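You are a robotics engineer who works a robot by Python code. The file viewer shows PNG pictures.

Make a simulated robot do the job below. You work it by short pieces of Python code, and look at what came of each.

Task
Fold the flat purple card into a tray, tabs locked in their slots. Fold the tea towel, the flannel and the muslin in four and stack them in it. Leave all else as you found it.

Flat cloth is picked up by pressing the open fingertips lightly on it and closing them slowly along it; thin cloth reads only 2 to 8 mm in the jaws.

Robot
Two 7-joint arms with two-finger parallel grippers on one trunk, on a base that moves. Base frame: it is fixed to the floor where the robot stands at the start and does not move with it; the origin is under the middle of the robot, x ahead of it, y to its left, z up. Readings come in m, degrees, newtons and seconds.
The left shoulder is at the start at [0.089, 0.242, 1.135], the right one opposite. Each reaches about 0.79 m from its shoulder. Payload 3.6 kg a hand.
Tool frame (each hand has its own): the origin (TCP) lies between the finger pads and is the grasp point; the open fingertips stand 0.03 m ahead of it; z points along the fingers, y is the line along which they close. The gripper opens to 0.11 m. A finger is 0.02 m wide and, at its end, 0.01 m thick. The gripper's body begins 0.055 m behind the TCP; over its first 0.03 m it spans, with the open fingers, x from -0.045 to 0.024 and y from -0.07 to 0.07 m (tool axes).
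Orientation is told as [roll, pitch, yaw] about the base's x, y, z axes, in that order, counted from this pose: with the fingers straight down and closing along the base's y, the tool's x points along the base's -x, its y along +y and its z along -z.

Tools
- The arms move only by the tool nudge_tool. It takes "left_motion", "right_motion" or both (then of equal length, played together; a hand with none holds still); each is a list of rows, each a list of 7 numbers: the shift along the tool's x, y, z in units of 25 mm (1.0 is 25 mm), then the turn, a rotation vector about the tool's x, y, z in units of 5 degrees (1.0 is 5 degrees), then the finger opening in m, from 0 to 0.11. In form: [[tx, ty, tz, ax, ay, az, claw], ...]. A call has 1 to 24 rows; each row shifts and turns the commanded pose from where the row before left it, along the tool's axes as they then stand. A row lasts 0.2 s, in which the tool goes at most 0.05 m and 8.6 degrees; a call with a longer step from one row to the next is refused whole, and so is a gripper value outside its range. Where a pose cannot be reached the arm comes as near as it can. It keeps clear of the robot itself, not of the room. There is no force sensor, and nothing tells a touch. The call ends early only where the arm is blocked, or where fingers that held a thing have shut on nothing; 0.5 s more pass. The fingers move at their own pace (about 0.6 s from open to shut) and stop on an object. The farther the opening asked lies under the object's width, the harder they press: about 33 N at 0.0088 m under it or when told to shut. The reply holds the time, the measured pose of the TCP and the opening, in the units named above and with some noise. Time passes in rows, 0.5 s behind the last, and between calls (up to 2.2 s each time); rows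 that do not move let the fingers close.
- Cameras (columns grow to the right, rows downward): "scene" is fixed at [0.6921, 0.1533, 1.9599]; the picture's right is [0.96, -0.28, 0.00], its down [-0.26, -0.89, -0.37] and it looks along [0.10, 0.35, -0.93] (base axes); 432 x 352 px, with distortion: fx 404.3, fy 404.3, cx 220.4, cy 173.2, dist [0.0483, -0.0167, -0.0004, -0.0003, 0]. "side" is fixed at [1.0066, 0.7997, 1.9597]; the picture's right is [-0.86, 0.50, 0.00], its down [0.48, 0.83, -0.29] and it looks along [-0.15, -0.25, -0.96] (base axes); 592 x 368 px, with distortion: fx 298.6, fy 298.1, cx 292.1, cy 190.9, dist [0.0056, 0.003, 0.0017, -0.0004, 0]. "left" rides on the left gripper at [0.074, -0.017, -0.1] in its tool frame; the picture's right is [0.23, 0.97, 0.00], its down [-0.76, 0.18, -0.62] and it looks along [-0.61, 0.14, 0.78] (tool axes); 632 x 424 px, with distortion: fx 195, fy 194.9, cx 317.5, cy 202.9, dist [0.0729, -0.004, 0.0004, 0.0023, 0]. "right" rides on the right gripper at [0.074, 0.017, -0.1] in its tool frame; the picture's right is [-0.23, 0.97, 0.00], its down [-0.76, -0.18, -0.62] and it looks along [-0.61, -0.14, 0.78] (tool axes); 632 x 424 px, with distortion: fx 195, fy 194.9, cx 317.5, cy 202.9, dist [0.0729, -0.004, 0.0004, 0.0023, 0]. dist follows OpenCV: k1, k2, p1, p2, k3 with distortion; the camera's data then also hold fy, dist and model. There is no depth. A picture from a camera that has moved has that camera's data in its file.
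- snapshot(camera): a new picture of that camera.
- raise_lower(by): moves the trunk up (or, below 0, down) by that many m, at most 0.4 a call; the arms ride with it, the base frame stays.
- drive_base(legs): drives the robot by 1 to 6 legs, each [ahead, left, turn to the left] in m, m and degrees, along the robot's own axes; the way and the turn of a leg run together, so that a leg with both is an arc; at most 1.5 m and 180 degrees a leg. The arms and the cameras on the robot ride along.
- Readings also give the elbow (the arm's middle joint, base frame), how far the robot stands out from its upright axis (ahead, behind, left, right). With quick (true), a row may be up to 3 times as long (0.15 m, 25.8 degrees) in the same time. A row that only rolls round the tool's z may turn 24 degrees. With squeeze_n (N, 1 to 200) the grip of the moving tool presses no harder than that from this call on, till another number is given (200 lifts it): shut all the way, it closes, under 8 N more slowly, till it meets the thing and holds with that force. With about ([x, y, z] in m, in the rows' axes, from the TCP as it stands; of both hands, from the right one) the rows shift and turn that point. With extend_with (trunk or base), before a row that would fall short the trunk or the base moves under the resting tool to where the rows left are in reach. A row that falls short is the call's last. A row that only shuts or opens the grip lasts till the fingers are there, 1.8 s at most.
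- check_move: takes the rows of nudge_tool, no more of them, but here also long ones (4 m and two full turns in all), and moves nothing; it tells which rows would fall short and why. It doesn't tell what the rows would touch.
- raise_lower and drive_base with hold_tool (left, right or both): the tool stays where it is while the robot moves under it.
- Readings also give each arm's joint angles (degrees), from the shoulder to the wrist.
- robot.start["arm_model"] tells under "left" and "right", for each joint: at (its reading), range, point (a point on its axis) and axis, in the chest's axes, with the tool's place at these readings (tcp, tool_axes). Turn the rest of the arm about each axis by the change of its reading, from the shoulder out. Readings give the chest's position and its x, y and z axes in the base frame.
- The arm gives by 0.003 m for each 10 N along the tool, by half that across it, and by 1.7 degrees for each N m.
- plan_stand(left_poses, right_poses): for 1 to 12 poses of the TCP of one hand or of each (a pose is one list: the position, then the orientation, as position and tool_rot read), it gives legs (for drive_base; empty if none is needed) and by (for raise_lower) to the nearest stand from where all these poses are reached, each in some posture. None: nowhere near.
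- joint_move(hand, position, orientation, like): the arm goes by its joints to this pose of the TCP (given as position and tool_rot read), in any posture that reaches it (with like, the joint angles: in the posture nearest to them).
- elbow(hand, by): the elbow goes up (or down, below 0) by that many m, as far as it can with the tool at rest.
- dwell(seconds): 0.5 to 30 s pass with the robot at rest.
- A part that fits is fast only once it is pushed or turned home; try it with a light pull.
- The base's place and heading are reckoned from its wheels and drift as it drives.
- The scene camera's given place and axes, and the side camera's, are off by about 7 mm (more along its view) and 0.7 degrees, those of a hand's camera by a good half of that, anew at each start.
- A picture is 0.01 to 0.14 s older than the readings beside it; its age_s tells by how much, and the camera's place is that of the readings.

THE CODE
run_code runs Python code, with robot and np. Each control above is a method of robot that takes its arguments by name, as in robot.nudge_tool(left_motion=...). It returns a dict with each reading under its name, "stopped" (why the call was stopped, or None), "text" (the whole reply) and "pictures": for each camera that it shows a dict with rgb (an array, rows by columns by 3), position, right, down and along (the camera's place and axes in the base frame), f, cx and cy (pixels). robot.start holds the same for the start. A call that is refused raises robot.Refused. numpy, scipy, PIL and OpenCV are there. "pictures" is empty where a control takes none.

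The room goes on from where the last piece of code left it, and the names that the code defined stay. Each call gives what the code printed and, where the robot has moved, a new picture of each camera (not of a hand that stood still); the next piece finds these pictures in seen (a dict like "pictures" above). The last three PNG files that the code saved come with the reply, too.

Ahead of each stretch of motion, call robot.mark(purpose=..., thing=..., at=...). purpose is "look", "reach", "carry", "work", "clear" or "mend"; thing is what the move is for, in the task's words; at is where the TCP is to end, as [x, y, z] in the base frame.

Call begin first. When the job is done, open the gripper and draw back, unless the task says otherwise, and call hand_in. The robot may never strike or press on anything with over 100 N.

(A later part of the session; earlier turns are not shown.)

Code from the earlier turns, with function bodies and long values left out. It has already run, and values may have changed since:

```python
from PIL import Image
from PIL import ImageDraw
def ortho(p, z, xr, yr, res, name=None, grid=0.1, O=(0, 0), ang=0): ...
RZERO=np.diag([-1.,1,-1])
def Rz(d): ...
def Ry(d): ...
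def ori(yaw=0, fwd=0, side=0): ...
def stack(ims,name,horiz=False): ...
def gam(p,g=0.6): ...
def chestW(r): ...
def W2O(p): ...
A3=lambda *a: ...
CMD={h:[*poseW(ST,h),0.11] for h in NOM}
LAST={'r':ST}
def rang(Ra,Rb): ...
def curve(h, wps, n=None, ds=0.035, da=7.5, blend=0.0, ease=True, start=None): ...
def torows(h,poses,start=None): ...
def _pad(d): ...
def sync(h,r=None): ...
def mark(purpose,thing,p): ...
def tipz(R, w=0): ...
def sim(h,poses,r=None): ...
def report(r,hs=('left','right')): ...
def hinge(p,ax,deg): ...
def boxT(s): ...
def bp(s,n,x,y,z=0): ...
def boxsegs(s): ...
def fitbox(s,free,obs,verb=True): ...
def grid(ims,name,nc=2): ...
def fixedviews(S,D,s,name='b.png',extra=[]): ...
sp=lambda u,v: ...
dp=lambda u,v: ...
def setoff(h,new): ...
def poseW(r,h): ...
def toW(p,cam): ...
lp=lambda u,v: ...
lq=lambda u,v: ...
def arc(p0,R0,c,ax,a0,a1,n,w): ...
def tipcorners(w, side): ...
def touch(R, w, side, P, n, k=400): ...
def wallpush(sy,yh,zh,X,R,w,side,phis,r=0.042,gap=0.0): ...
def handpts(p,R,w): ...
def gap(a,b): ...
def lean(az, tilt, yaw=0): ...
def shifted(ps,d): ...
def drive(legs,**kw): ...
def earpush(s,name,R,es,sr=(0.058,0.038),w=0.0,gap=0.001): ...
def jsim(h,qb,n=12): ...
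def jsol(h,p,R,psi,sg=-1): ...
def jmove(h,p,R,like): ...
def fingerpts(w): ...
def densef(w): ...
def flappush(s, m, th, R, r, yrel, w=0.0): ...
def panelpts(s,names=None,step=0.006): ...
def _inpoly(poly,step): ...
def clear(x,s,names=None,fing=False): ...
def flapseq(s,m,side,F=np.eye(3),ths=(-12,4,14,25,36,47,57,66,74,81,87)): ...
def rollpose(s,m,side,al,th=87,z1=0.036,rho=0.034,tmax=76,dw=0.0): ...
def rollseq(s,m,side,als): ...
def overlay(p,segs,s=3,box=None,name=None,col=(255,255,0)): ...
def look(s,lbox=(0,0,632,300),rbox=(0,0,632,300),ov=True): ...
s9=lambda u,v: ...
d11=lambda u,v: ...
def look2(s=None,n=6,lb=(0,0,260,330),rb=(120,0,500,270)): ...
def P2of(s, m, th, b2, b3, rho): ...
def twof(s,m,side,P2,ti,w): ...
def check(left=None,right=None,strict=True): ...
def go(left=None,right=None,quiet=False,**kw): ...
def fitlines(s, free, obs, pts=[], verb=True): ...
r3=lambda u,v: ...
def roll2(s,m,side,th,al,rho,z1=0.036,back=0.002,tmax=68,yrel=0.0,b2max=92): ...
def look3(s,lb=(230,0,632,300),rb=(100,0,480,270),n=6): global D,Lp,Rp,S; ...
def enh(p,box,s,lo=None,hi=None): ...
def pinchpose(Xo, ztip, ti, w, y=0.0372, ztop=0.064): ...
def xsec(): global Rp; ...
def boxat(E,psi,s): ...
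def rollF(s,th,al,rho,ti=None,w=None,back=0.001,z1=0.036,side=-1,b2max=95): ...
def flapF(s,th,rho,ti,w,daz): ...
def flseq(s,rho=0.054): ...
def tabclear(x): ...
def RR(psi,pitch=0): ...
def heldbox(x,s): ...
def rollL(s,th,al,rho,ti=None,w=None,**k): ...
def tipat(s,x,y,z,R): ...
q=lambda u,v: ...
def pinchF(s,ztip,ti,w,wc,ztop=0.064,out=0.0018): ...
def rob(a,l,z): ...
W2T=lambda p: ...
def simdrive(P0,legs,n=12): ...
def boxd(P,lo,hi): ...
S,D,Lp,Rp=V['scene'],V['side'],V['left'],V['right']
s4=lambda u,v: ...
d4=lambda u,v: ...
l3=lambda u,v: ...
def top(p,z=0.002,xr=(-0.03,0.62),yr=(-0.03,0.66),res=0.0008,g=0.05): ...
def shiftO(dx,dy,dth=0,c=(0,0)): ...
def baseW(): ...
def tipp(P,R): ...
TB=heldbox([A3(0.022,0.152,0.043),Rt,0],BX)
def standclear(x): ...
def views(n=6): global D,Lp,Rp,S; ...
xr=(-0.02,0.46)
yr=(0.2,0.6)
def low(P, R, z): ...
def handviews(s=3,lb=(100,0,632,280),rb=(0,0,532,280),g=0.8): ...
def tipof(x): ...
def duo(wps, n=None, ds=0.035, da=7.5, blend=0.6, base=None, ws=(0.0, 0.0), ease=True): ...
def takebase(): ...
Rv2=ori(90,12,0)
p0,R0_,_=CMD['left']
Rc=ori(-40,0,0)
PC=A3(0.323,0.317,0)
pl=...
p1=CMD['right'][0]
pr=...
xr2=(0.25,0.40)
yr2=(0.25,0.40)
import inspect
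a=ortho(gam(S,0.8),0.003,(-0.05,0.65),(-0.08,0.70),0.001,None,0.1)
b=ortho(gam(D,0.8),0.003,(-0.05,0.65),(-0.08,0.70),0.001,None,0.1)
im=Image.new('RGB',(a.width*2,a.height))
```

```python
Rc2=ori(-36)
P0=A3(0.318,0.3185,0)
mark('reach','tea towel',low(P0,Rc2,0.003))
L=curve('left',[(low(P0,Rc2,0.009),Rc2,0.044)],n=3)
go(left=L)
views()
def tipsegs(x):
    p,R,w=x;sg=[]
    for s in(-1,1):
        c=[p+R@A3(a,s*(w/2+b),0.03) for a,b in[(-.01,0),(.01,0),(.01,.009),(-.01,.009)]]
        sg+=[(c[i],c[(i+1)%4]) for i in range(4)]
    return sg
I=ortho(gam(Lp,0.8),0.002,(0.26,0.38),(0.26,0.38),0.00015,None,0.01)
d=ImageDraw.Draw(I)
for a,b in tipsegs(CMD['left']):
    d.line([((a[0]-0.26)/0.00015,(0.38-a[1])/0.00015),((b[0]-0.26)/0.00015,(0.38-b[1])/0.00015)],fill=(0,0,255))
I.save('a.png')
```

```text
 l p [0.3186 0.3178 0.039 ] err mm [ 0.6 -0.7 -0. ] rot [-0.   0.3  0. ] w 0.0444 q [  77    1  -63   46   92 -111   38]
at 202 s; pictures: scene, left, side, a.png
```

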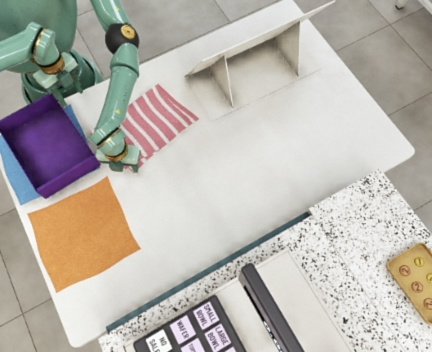

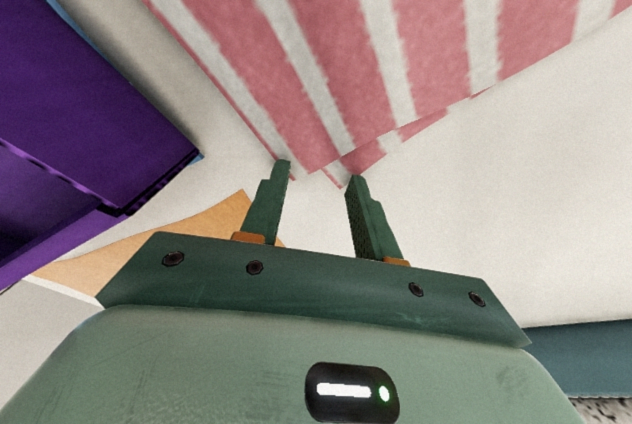

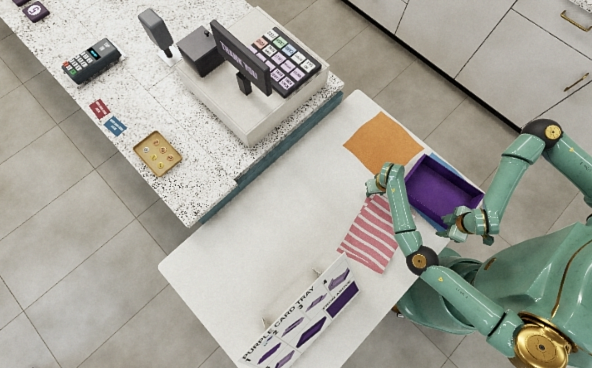

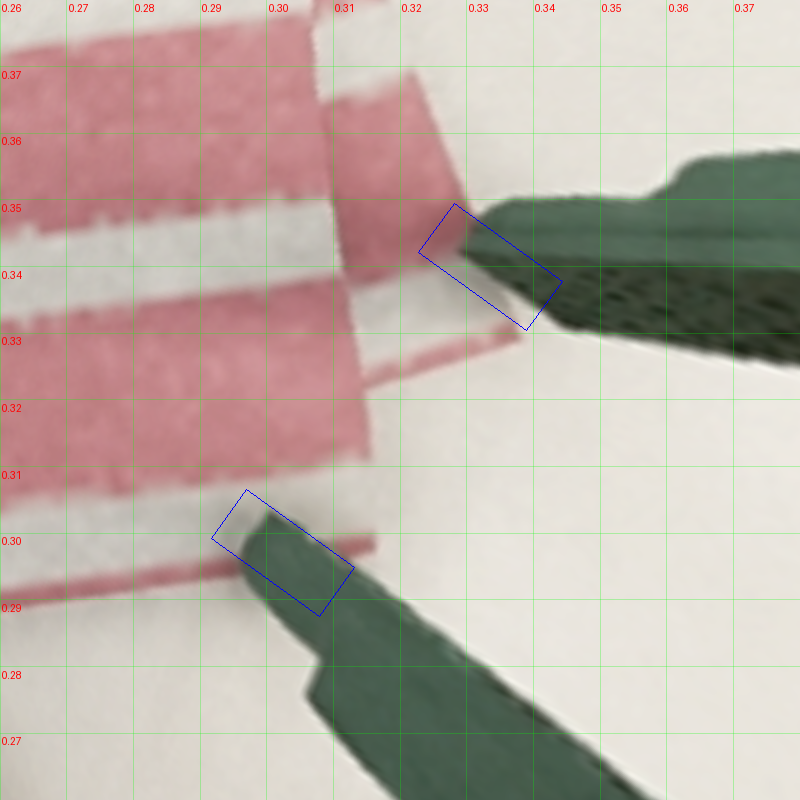

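```python
P0=A3(0.315,0.319,0)
mark('work','tea towel',low(P0,Rc2,0.003))
L=[[low(P0,Rc2,0.005),Rc2,0.044],[low(P0,Rc2,0.003),Rc2,0.044],[low(P0,Rc2,0.003),Rc2,0.044]]
L+=[[low(P0,Rc2,0.003),Rc2,w] for w in (0.039,0.034,0.029,0.024,0.019,0.014)]
go(left=L)
views()
I=ortho(gam(Lp,0.8),0.002,(0.20,0.40),(0.25,0.45),0.00025,'a.png',0.02)
a=ortho(gam(S,0.8),0.003,(0.0,0.45),(0.2,0.65),0.0007,None,0.1)
b=ortho(gam(D,0.8),0.003,(0.0,0.45),(0.2,0.65),0.0007,None,0.1)
im=Image.new('RGB',(a.width*2,a.height));im.paste(a,(0,0));im.paste(b,(a.width,0));im.save('b.png')
```

```text
l p [0.3162 0.3184 0.0338] err mm [ 1.2 -0.6  0.8] rot [-0.4  0.2  0. ] w 0.0138 q [  76    2  -63   47   92 -111   38]
at 205 s; pictures: scene, left, side, a.png, b.png
```

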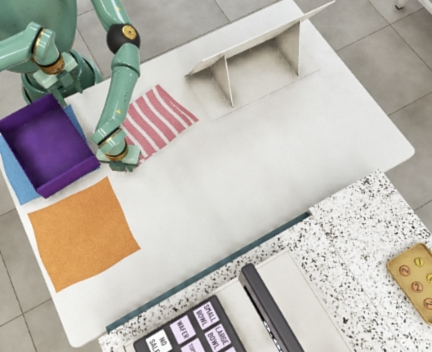

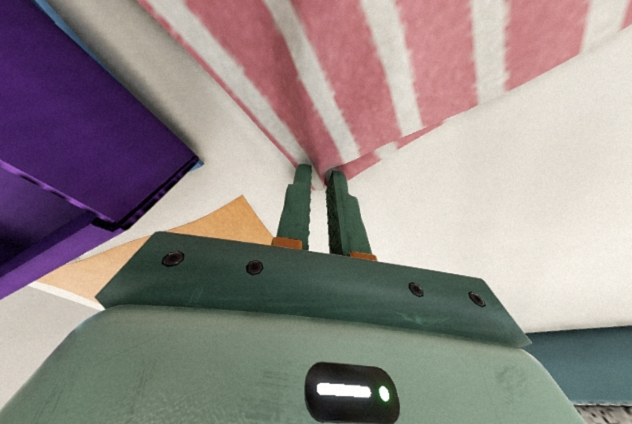

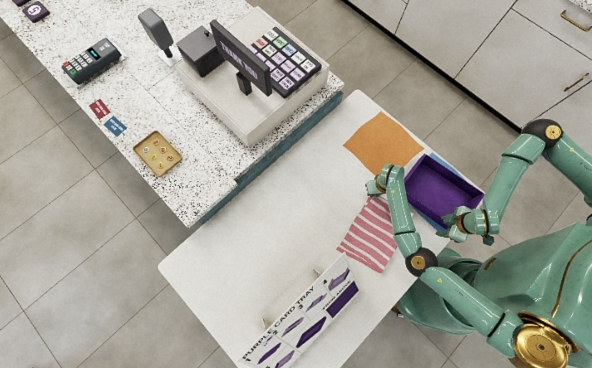

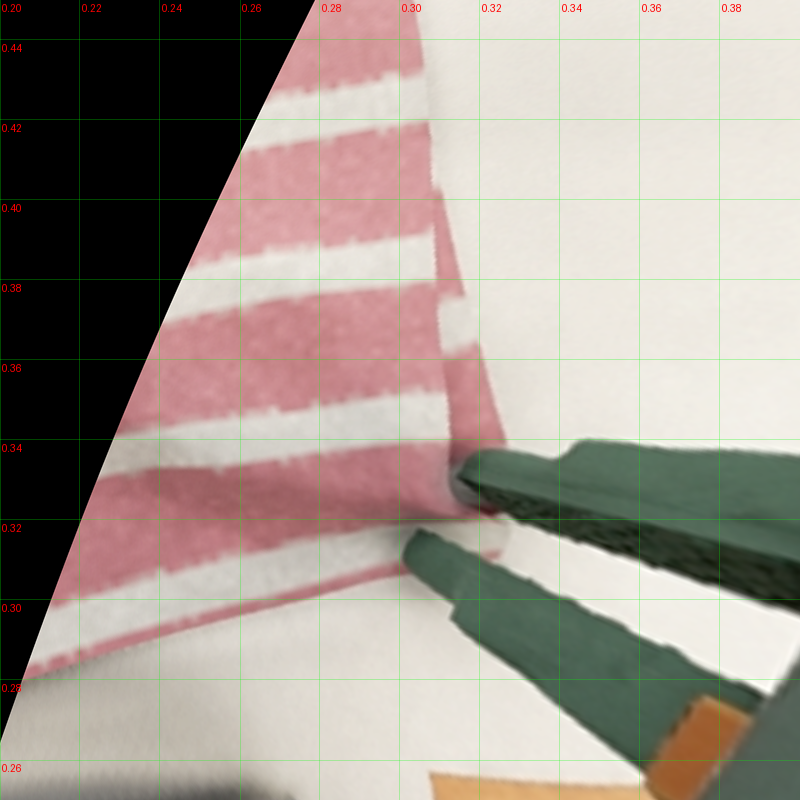

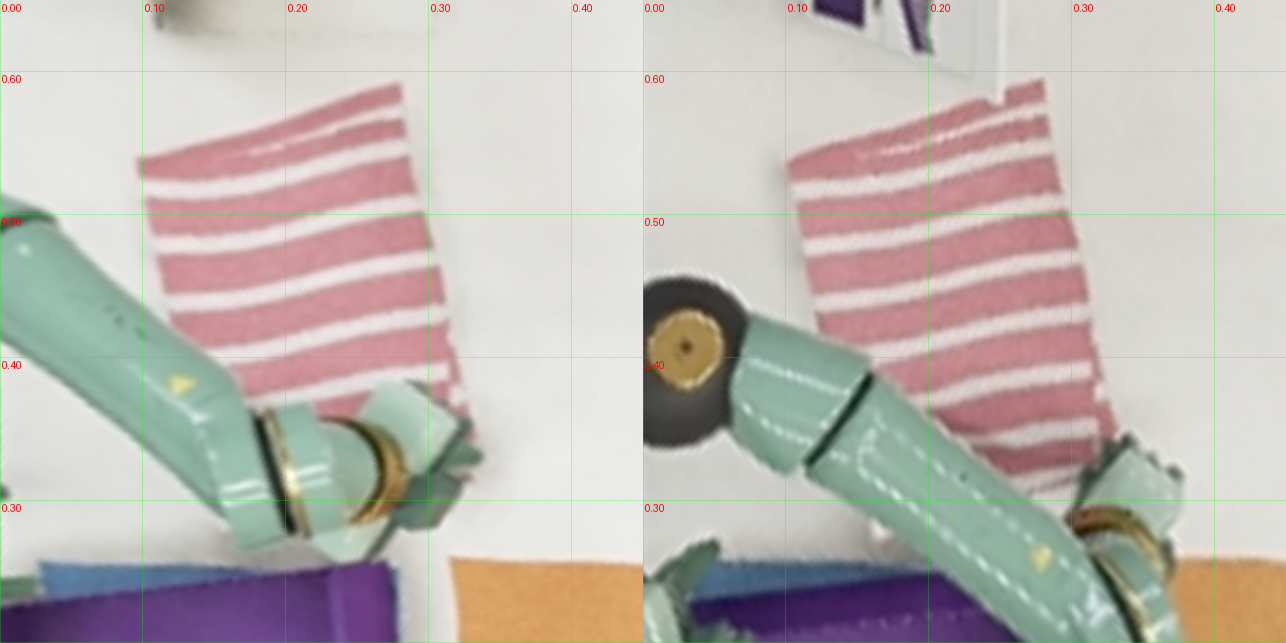

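```python
views(12)
overlay(gam(Lp,0.8),[],8,(250,110,410,220),'a.png')
overlay(gam(Rp,0.8),[],3,(200,100,632,260),'b.png')
```

```text
at 205 s; pictures: a.png, b.png
```

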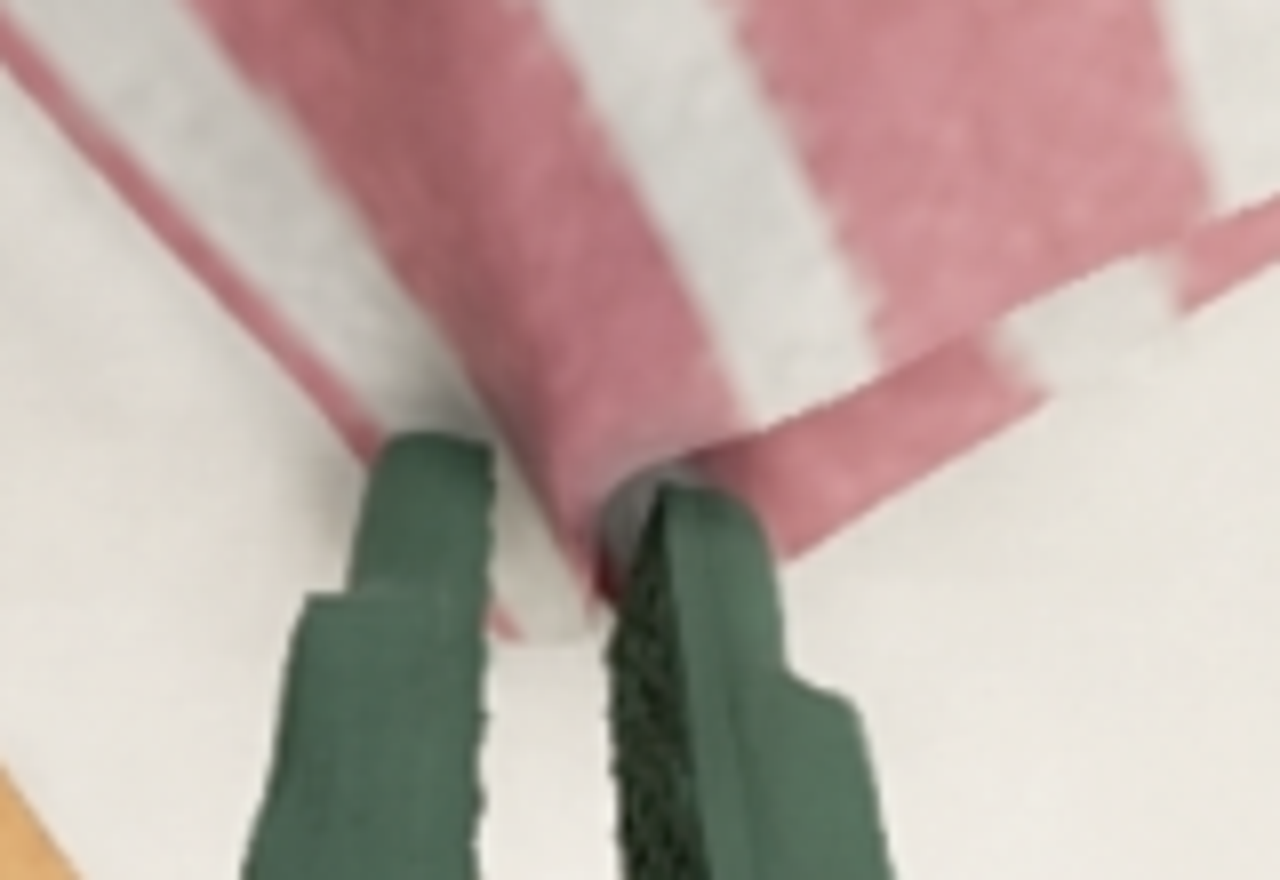

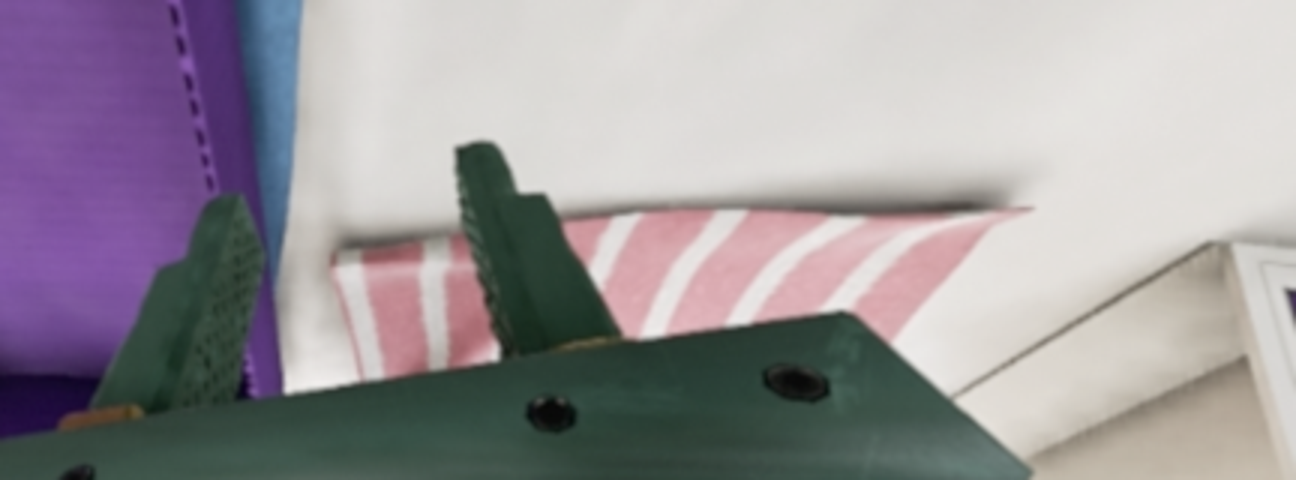

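```python
cp,cR=chestW(LAST['r'])
Bp=A3(0.333,0.340,0)
for yaw,t in [(20,16),(20,20),(25,18),(30,18),(30,20)]:
    R=Rz(yaw)@Ry(-t)@RZERO
    x=[low(Bp,R,0.001),R,0.0]
    print(yaw,t,clear(x,TB,fing=True));sim('right',[x])
Rs=ori(10)
for P in [(0.268,0.52,0),(0.270,0.545,0)]:
    xl=[low(A3(P),Rs,0.005),Rs,0.0];print(standclear(xl),gap(xl,x));sim('left',[xl])
print(LAST['r']['right_joint angles'])
```

```text
20 16 (0.025, 'cam', 'wL')
right [(50, 130)]
20 20 (0.018, 'cam', 'wL')
right [(30, 140)]
25 18 (0.018, 'cam', 'wL')
right [(30, 140)]
30 18 (0.017, 'cam', 'wL')
right [(30, 140)]
30 20 (0.013, 'cam', 'wL')
right [(30, 140)]
0.069 0.08018087627120404
left [(-10, 130)]
0.047 0.1052393582241401
left [(-10, 130)]
[109.8, 4.9, -106.5, 114.7, 110.8, -89.2, 117.8]
at 205 s; pictures: none, as the robot has not moved
```

```python
Rpin=Rz(15)@Ry(-18)@RZERO
Sp=A3(0.268,0.52,0)
L=curve('left',[(low(A3(0.314,0.323,0),Rc2,0.04),Rc2,0.014),(low(Sp,Rs,0.045),Rs,0.012),(low(Sp,Rs,0.02),Rs,0.012)],n=12,blend=0.6)
Rr=[list(CMD['right'])]*3+curve('right',[(low(A3(0.25,0.335,0),Rpin,0.06),Rpin,0.02),(low(Bp,Rpin,0.018),Rpin,0.012)],n=11,blend=0.8)
L+= [L[-1]]*(len(Rr)-len(L))
print([round(gap(a,b),3) for a,b in zip(L,Rr)]);print([clear(b,TB,fing=True)[0] for b in Rr])
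check(left=L,right=Rr)
mark('reach','tea towel',Rr[-1][0])
go(left=L,right=Rr)
views()
I=ortho(gam(Rp,0.8),0.002,(0.24,0.40),(0.26,0.42),0.0002,None,0.02)
J=ortho(gam(Lp,0.8),0.004,(0.16,0.32),(0.46,0.62),0.0002,None,0.02)
im=Image.new('RGB',(I.width*2,I.height));im.paste(I,(0,0));im.paste(J,(I.width,0));im.save('a.png')
a=ortho(gam(S,0.8),0.003,(0.0,0.45),(0.2,0.65),0.0007,None,0.1)
b=ortho(gam(D,0.8),0.003,(0.0,0.45),(0.2,0.65),0.0007,None,0.1)
im=Image.new('RGB',(a.width*2,a.height));im.paste(a,(0,0));im.paste(b,(a.width,0));im.save('b.png')
```

```text
[np.float64(0.126), np.float64(0.122), np.float64(0.12), np.float64(0.108), np.float64(0.089), np.float64(0.074), np.float64(0.057), np.float64(0.053), np.float64(0.063), np.float64(0.064), np.float64(0.067), np.float64(0.07), np.float64(0.073), np.float64(0.073)]
[0.029, 0.029, 0.029, 0.028, 0.029, 0.032, 0.038, 0.045, 0.052, 0.054, 0.054, 0.046, 0.039, 0.041]
check 14 every row is in reach
 l p [0.2685 0.5189 0.0495] err mm [ 0.5 -1.1 -0.5] rot [-0.3  0.  -0.1] w 0.0138 q [  70   37  -60   79  104 -116   82]
 r p [0.3252 0.338  0.0487] err mm [ 1.1  0.4 -0.7] rot [0.1 0.  0.2] w 0.0117 q [ 89 -12 -99  41  96 -75  66]
at 208 s; pictures: scene, right, left, side, a.png, b.png
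```

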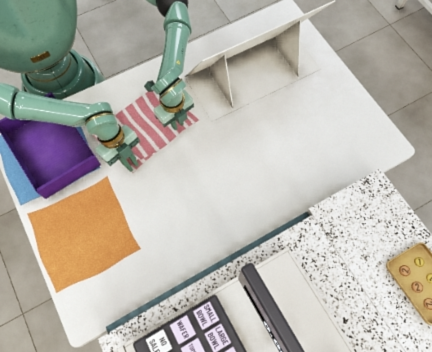

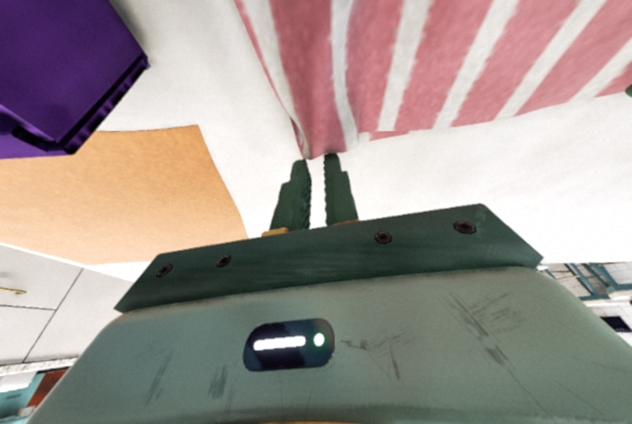

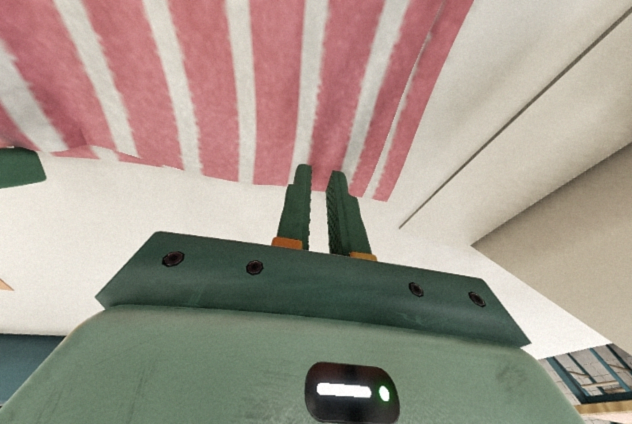

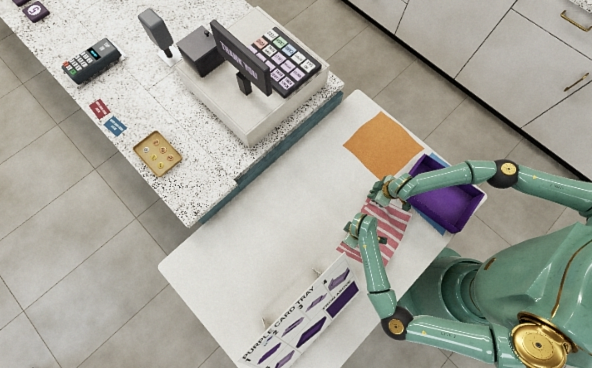

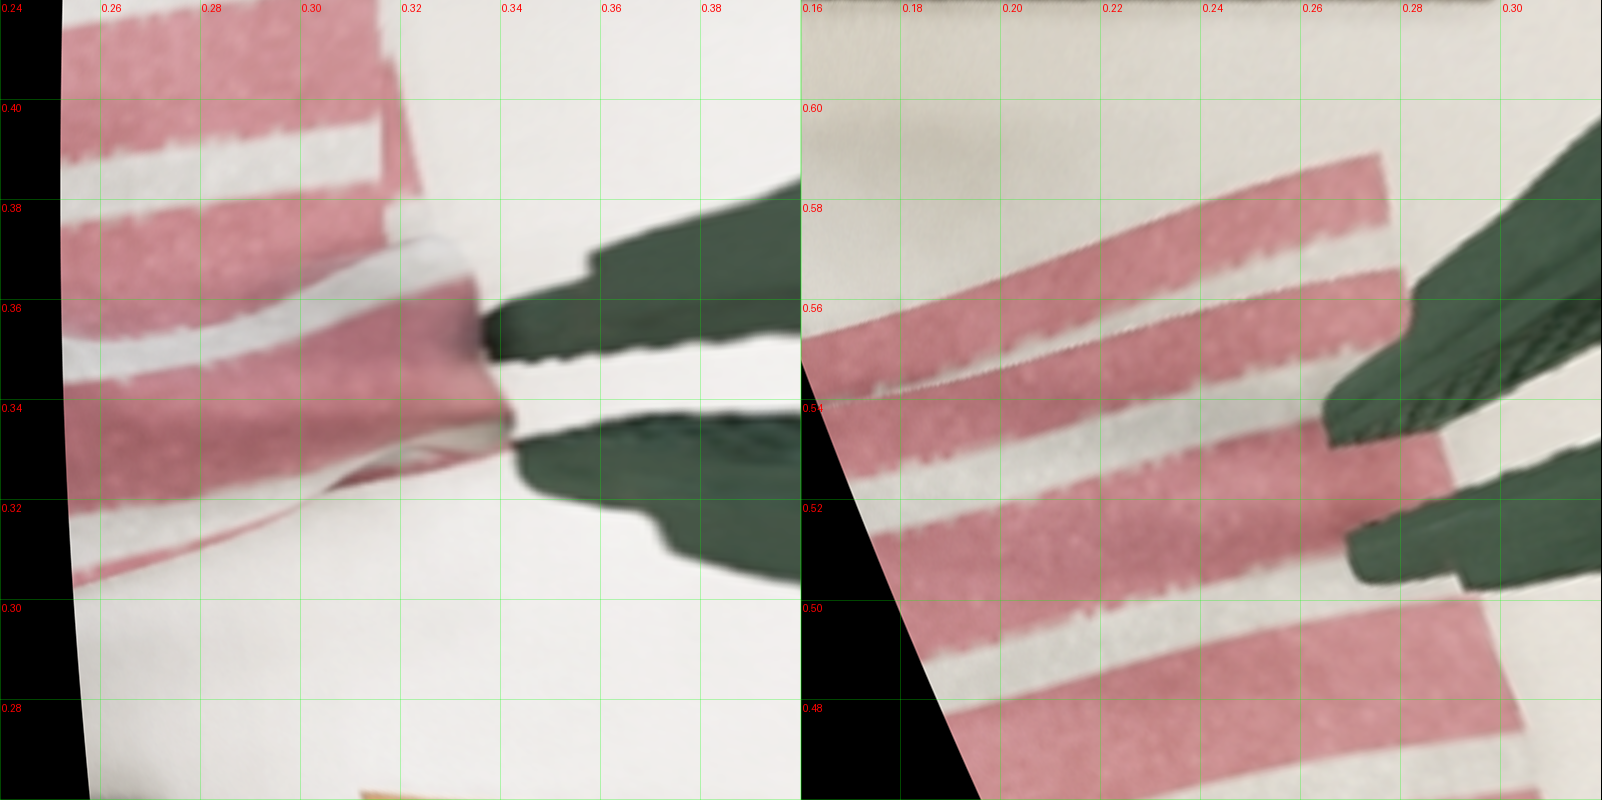

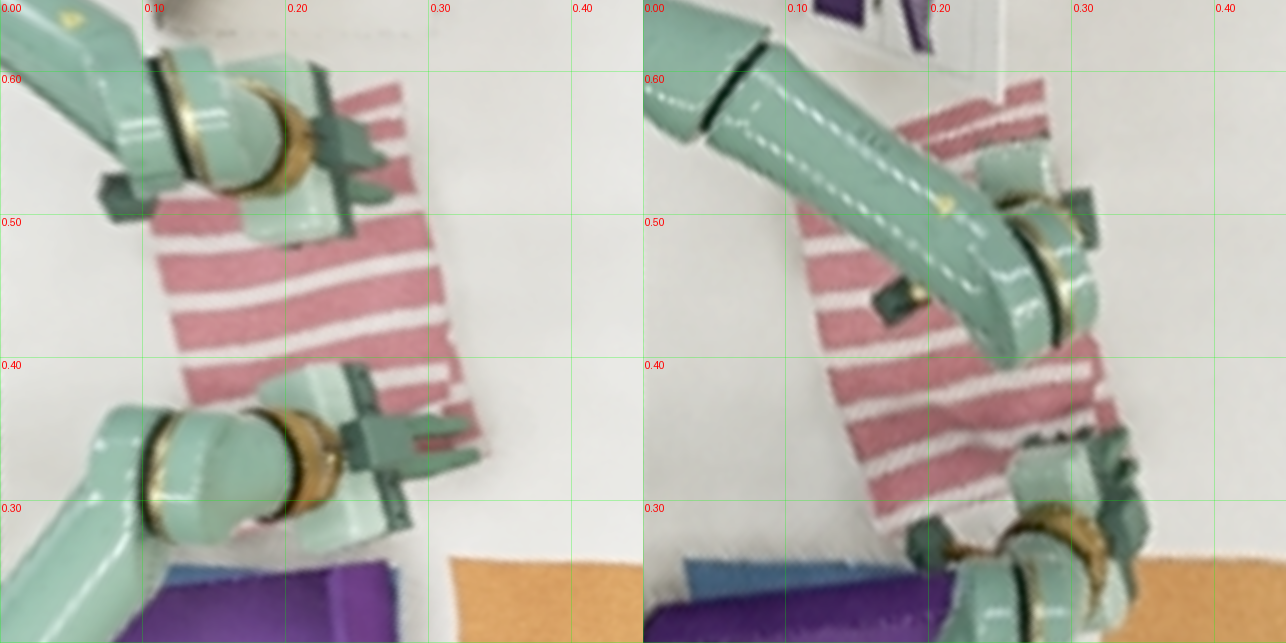

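```python
Bp=A3(0.337,0.343,0);Sp=A3(0.270,0.522,0)
mark('work','tea towel',low(Sp,Rs,0.0055))
L=[[low(Sp,Rs,z),Rs,0.014] for z in (0.012,0.007,0.0055)]
Rr=[[low(Bp,Rpin,z),Rpin,0.0] for z in (0.010,0.004,0.0005)]
go(left=L,right=Rr)
views()
stack([overlay(gam(Lp,0.8),[],3,(0,40,500,260)),overlay(gam(Rp,0.8),[],3,(132,40,632,260))],'d.png')
```

```text
l p [0.2703 0.5211 0.036 ] err mm [ 0.3 -0.9  0.5] rot [-0.3 -0.1  0. ] w 0.0138 q [  69   36  -60   77  101 -114   80]
 r p [0.3288 0.3412 0.0334] err mm [0.8 0.6 1.5] rot [ 0.1 -0.1  0.2] w 0.0018 q [ 86 -16 -99  34  95 -73  62]
at 209 s; pictures: scene, right, left, side, d.png
```

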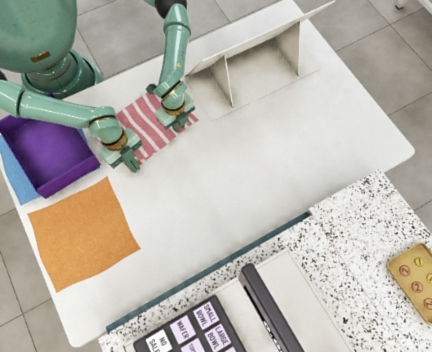

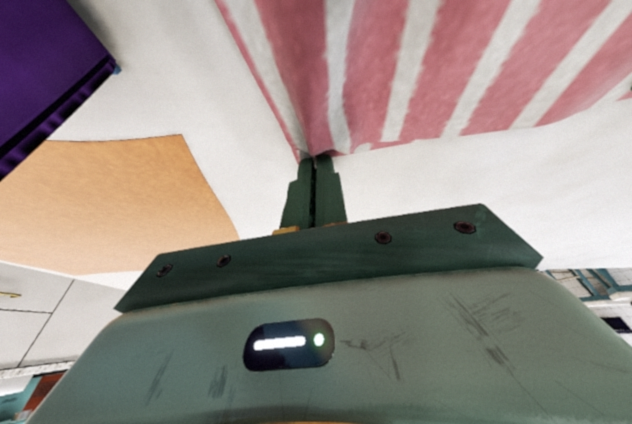

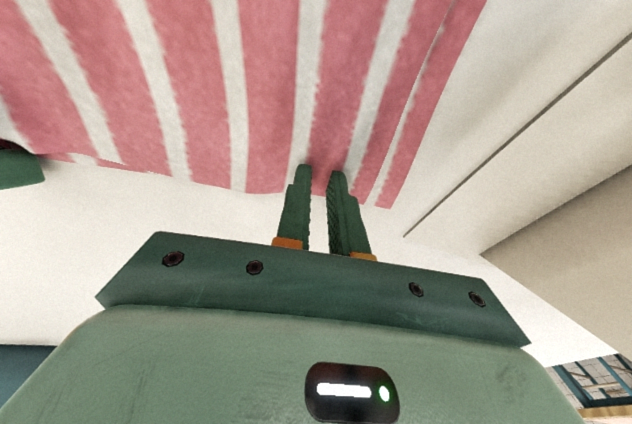

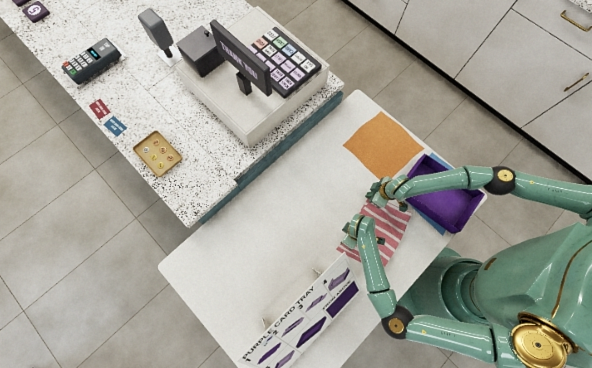

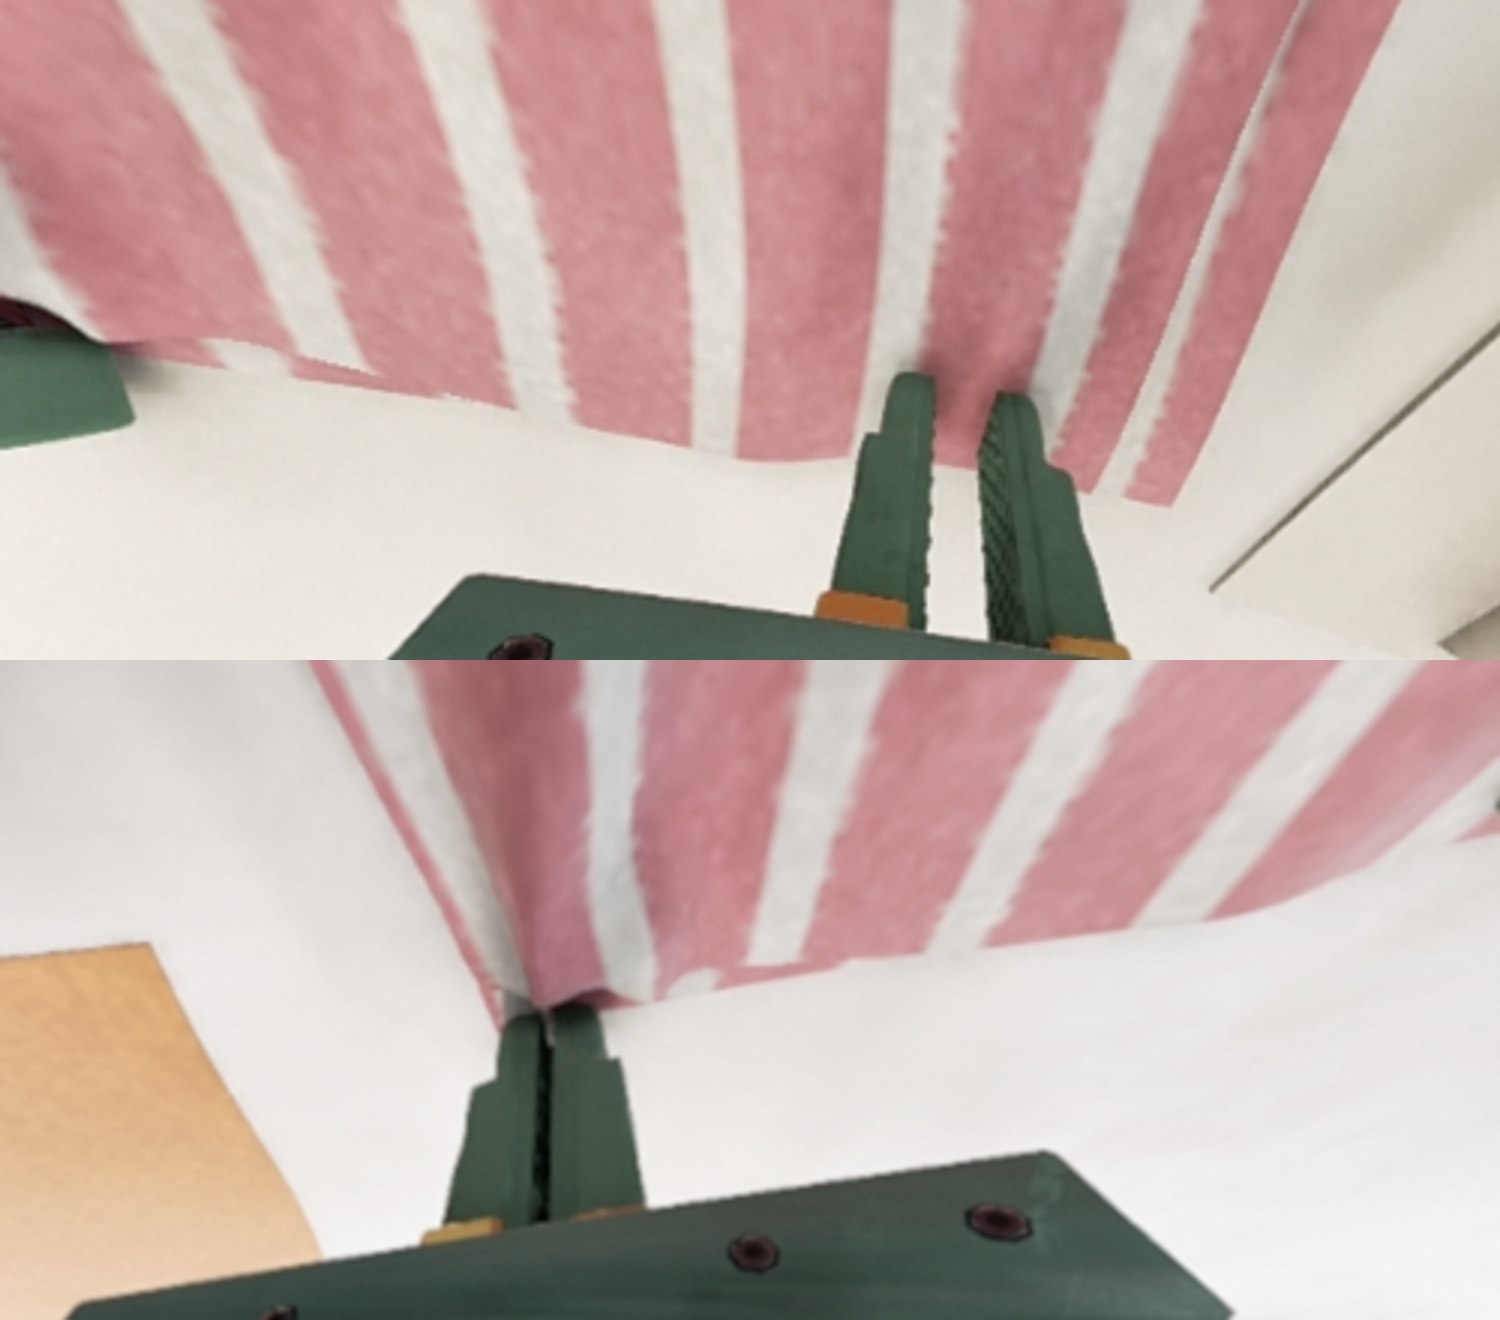

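```python
O_=A3(0.097,0.538,0)
def slid(th):
    Q=Rz(th);return [low(O_+Q@(Sp-O_),Q@Rs,0.0058),Q@Rs,0.014]
L=[slid(t) for t in (1,2.5,4,5.5,6.5)]
mark('work','tea towel',L[-1][0])
go(left=L)
views()
stack([overlay(gam(Lp,0.8),[],3,(0,40,500,260)),overlay(gam(Rp,0.8),[],3,(132,40,632,260))],'d.png')
a=ortho(gam(S,0.8),0.003,(0.0,0.45),(0.2,0.65),0.0007,None,0.1)
b=ortho(gam(D,0.8),0.003,(0.0,0.45),(0.2,0.65),0.0007,None,0.1)
im=Image.new('RGB',(a.width*2,a.height));im.paste(a,(0,0));im.paste(b,(a.width,0));im.save('b.png')
```

```text
l p [0.2707 0.5407 0.0361] err mm [-0.  -1.   0.3] rot [-0.2  0.1  0.1] w 0.0138 q [  69   38  -60   76  102 -113   84]
at 211 s; pictures: scene, left, side, d.png, b.png
```

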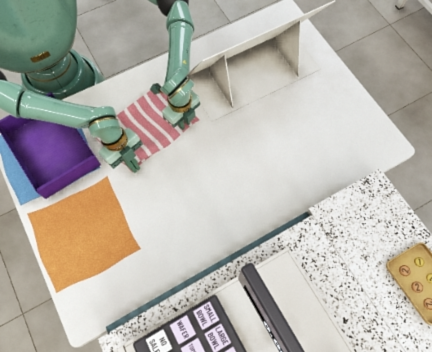

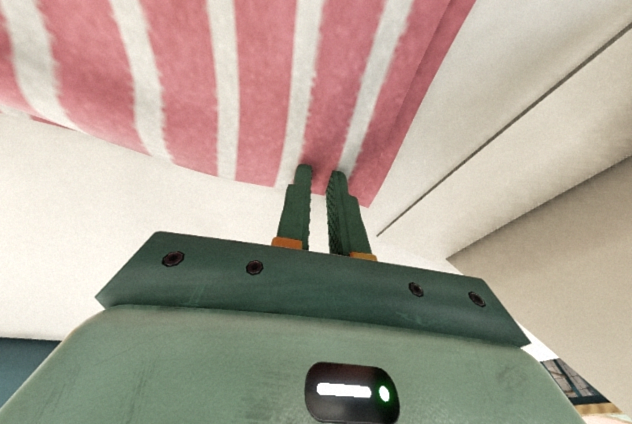

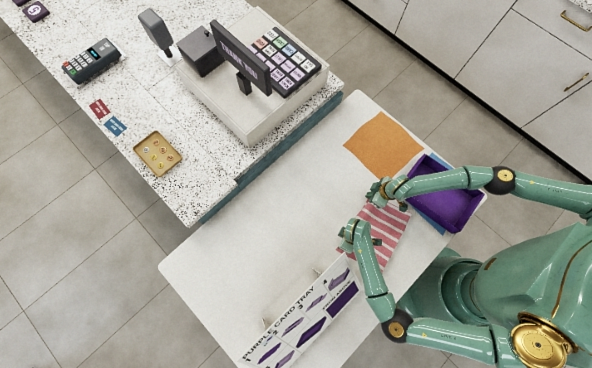

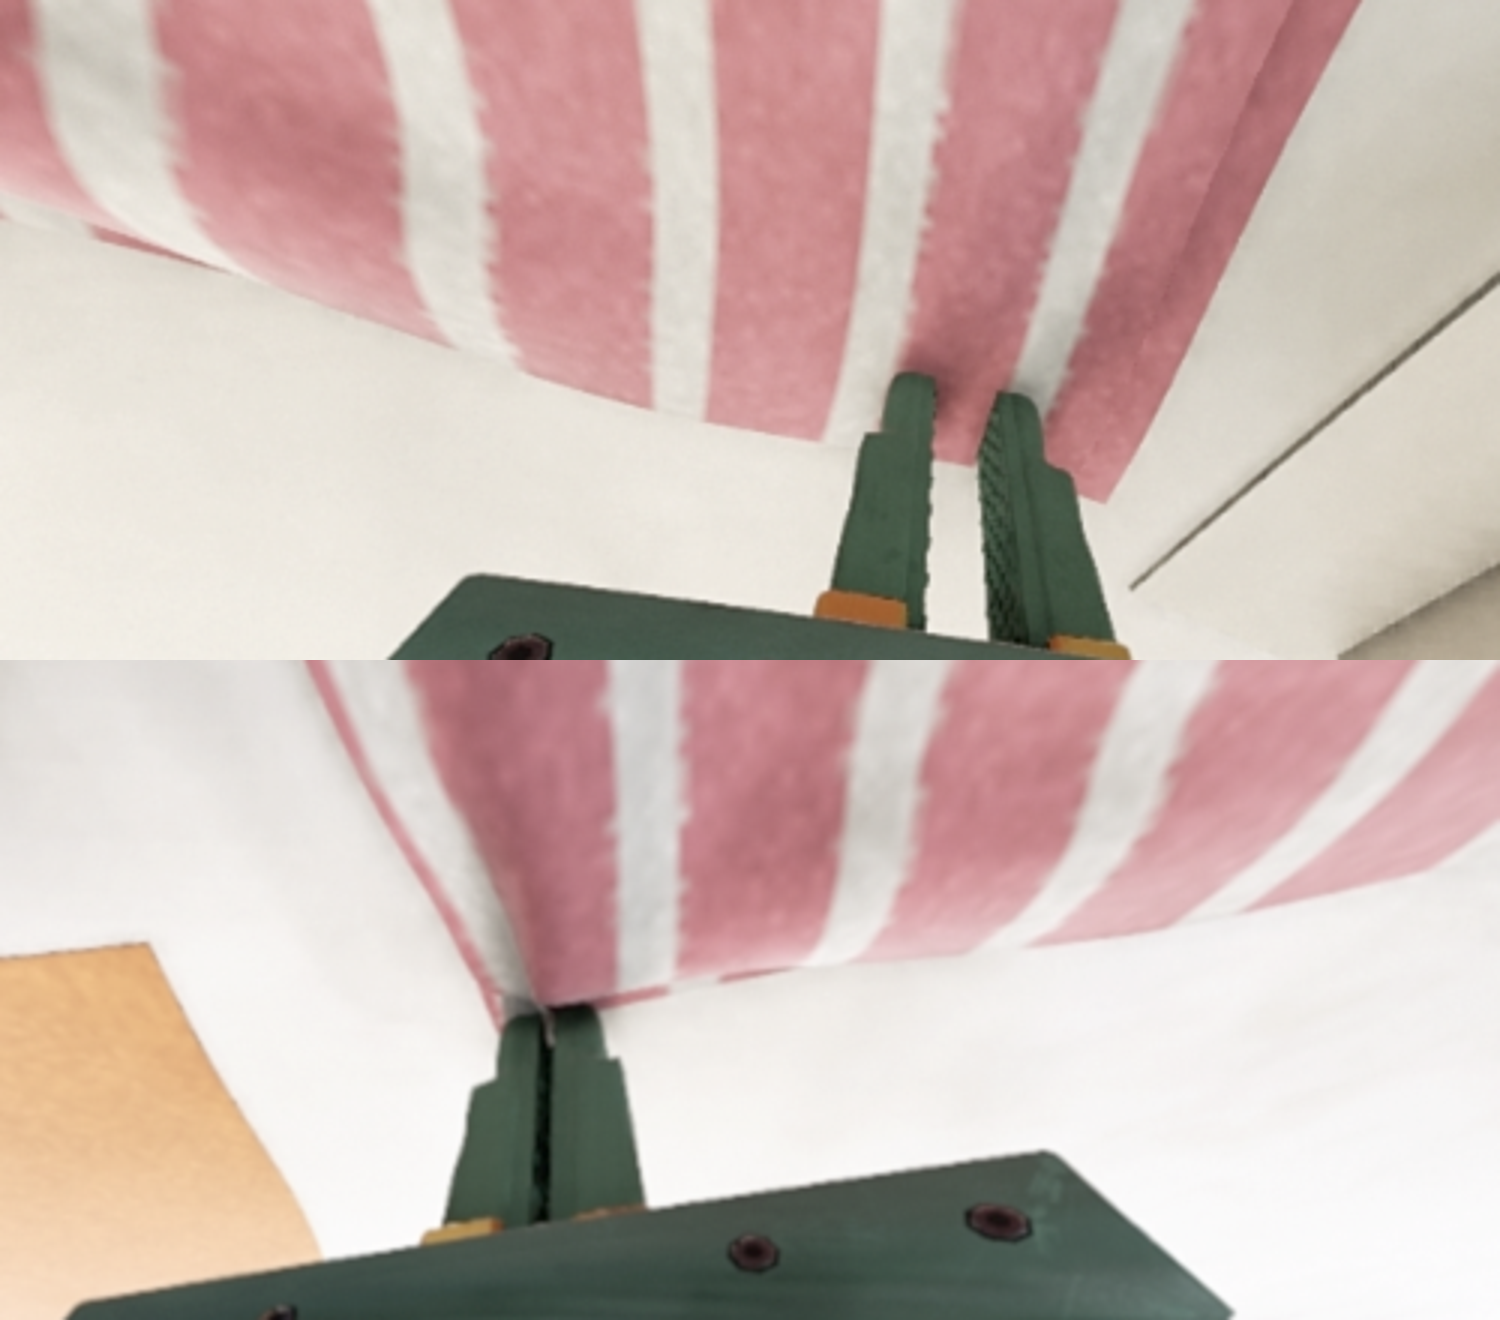

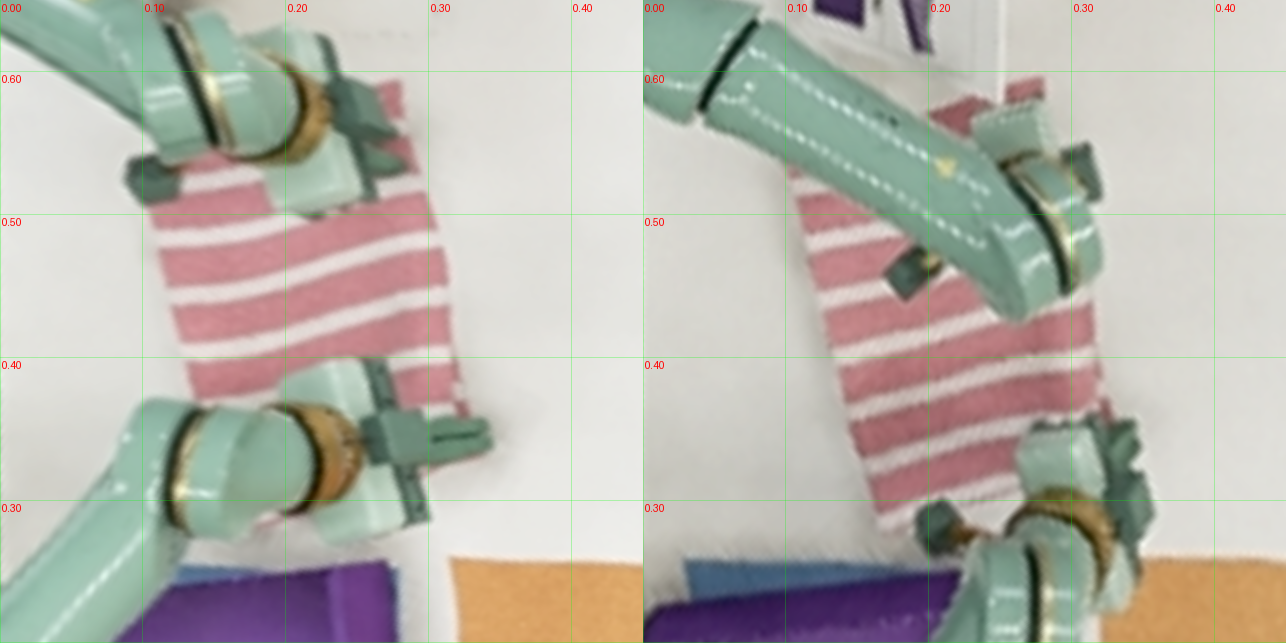

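```python
I=ortho(gam(Rp,0.8),0.003,(0.24,0.40),(0.26,0.42),0.0002,None,0.02)
J=ortho(gam(Lp,0.7),0.005,(0.16,0.32),(0.46,0.62),0.0002,None,0.02)
im=Image.new('RGB',(I.width*2,I.height));im.paste(I,(0,0));im.paste(J,(I.width,0));im.save('a.png')
```

```text
at 211 s; pictures: a.png
```

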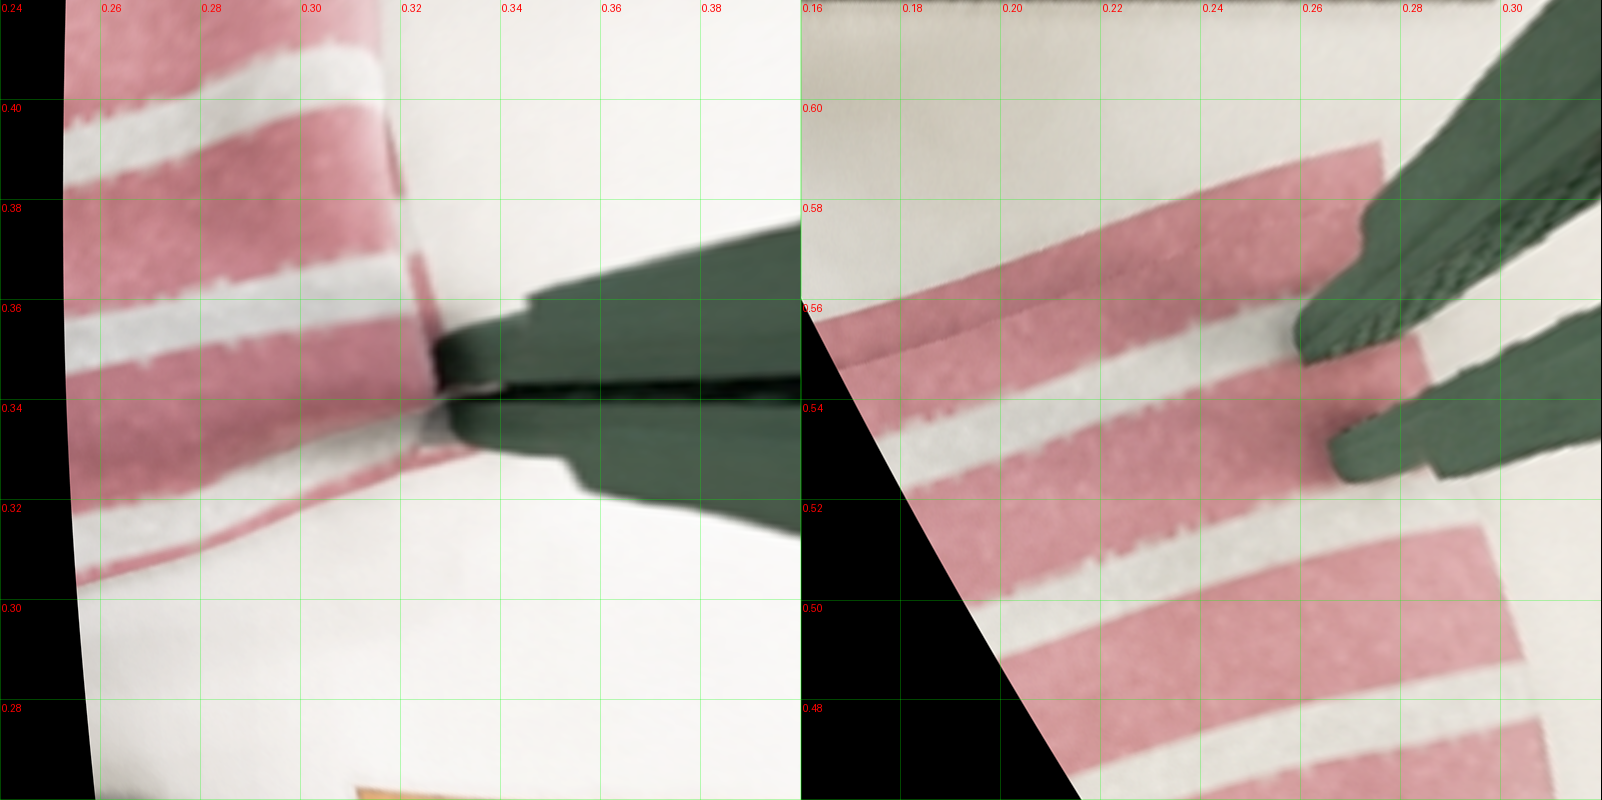

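```python
az=16
ea=A3(np.cos(np.radians(az)),np.sin(np.radians(az)),0);eb=A3(-ea[1],ea[0],0)
Pn=A3(0.126,0.4065,0)+0.024*ea;Pf=A3(0.306,0.4585,0)-0.017*ea
Rn=Rz(az)@Ry(-10)@RZERO;Rf=ori(az)
Rr=[[low(Bp,Rpin,0.003),Rpin,0.012],[low(Bp,Rpin,0.006),Rpin,0.018]]
Rr+=curve('right',[(low(Bp+A3(-0.008,0,0),Rpin,0.05),Rpin,0.025),(low(Pn+A3(0.02,-0.03,0),Rn,0.06),Rn,0.05),(low(Pn,Rn,0.04),Rn,0.05)],n=10,blend=0.7,start=Rr[-1])
x0=CMD['left']
L=curve('left',[(x0[0]+A3(0,0,0.03),x0[1],0.02),(low(Pf+A3(0,0.05,0),Rf,0.045),Rf,0.04),(low(Pf,Rf,0.035),Rf,0.05)],n=12,blend=0.5)
print([round(float(gap(a,b)),3) for a,b in zip(L,Rr)]);print([clear(b,TB,fing=True)[0] for b in Rr])
check(left=L,right=Rr)
mark('reach','tea towel',low(Pf,Rf,0.005))
go(left=L,right=Rr)
views()
a=ortho(gam(S,0.8),0.004,(0.0,0.45),(0.2,0.65),0.0006,None,0.05)
b=ortho(gam(D,0.8),0.004,(0.0,0.45),(0.2,0.65),0.0006,None,0.05)
im=Image.new('RGB',(a.width*2,a.height));im.paste(a,(0,0));im.paste(b,(a.width,0));im.save('b.png')
a=ortho(gam(Rp,0.8),0.008,(0.0,0.45),(0.2,0.65),0.0006,None,0.05)
b=ortho(gam(Lp,0.8),0.005,(0.0,0.45),(0.2,0.65),0.0006,None,0.05)
im=Image.new('RGB',(a.width*2,a.height));im.paste(a,(0,0));im.paste(b,(a.width,0));im.save('a.png')
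```

```text
[0.094, 0.094, 0.089, 0.078, 0.059, 0.043, 0.029, 0.009, 0.017, 0.019, 0.023, 0.032]
[0.032, 0.034, 0.044, 0.057, 0.064, 0.066, 0.074, 0.082, 0.09, 0.1, 0.112, 0.119]
check 12 every row is in reach
 l p [0.2899 0.4532 0.065 ] err mm [ 0.2 -0.6 -0. ] rot [-0.1 -0.1  0.1] w 0.0489 q [  75   27  -64   73  104 -118   94]
 r p [0.1442 0.4122 0.0698] err mm [ 0.1  0.5 -1.4] rot [-0.1 -0.  -0.1] w 0.0498 q [  95  -16 -104   73  104  -89  103]
at 214 s; pictures: scene, right, left, side, b.png, a.png
```

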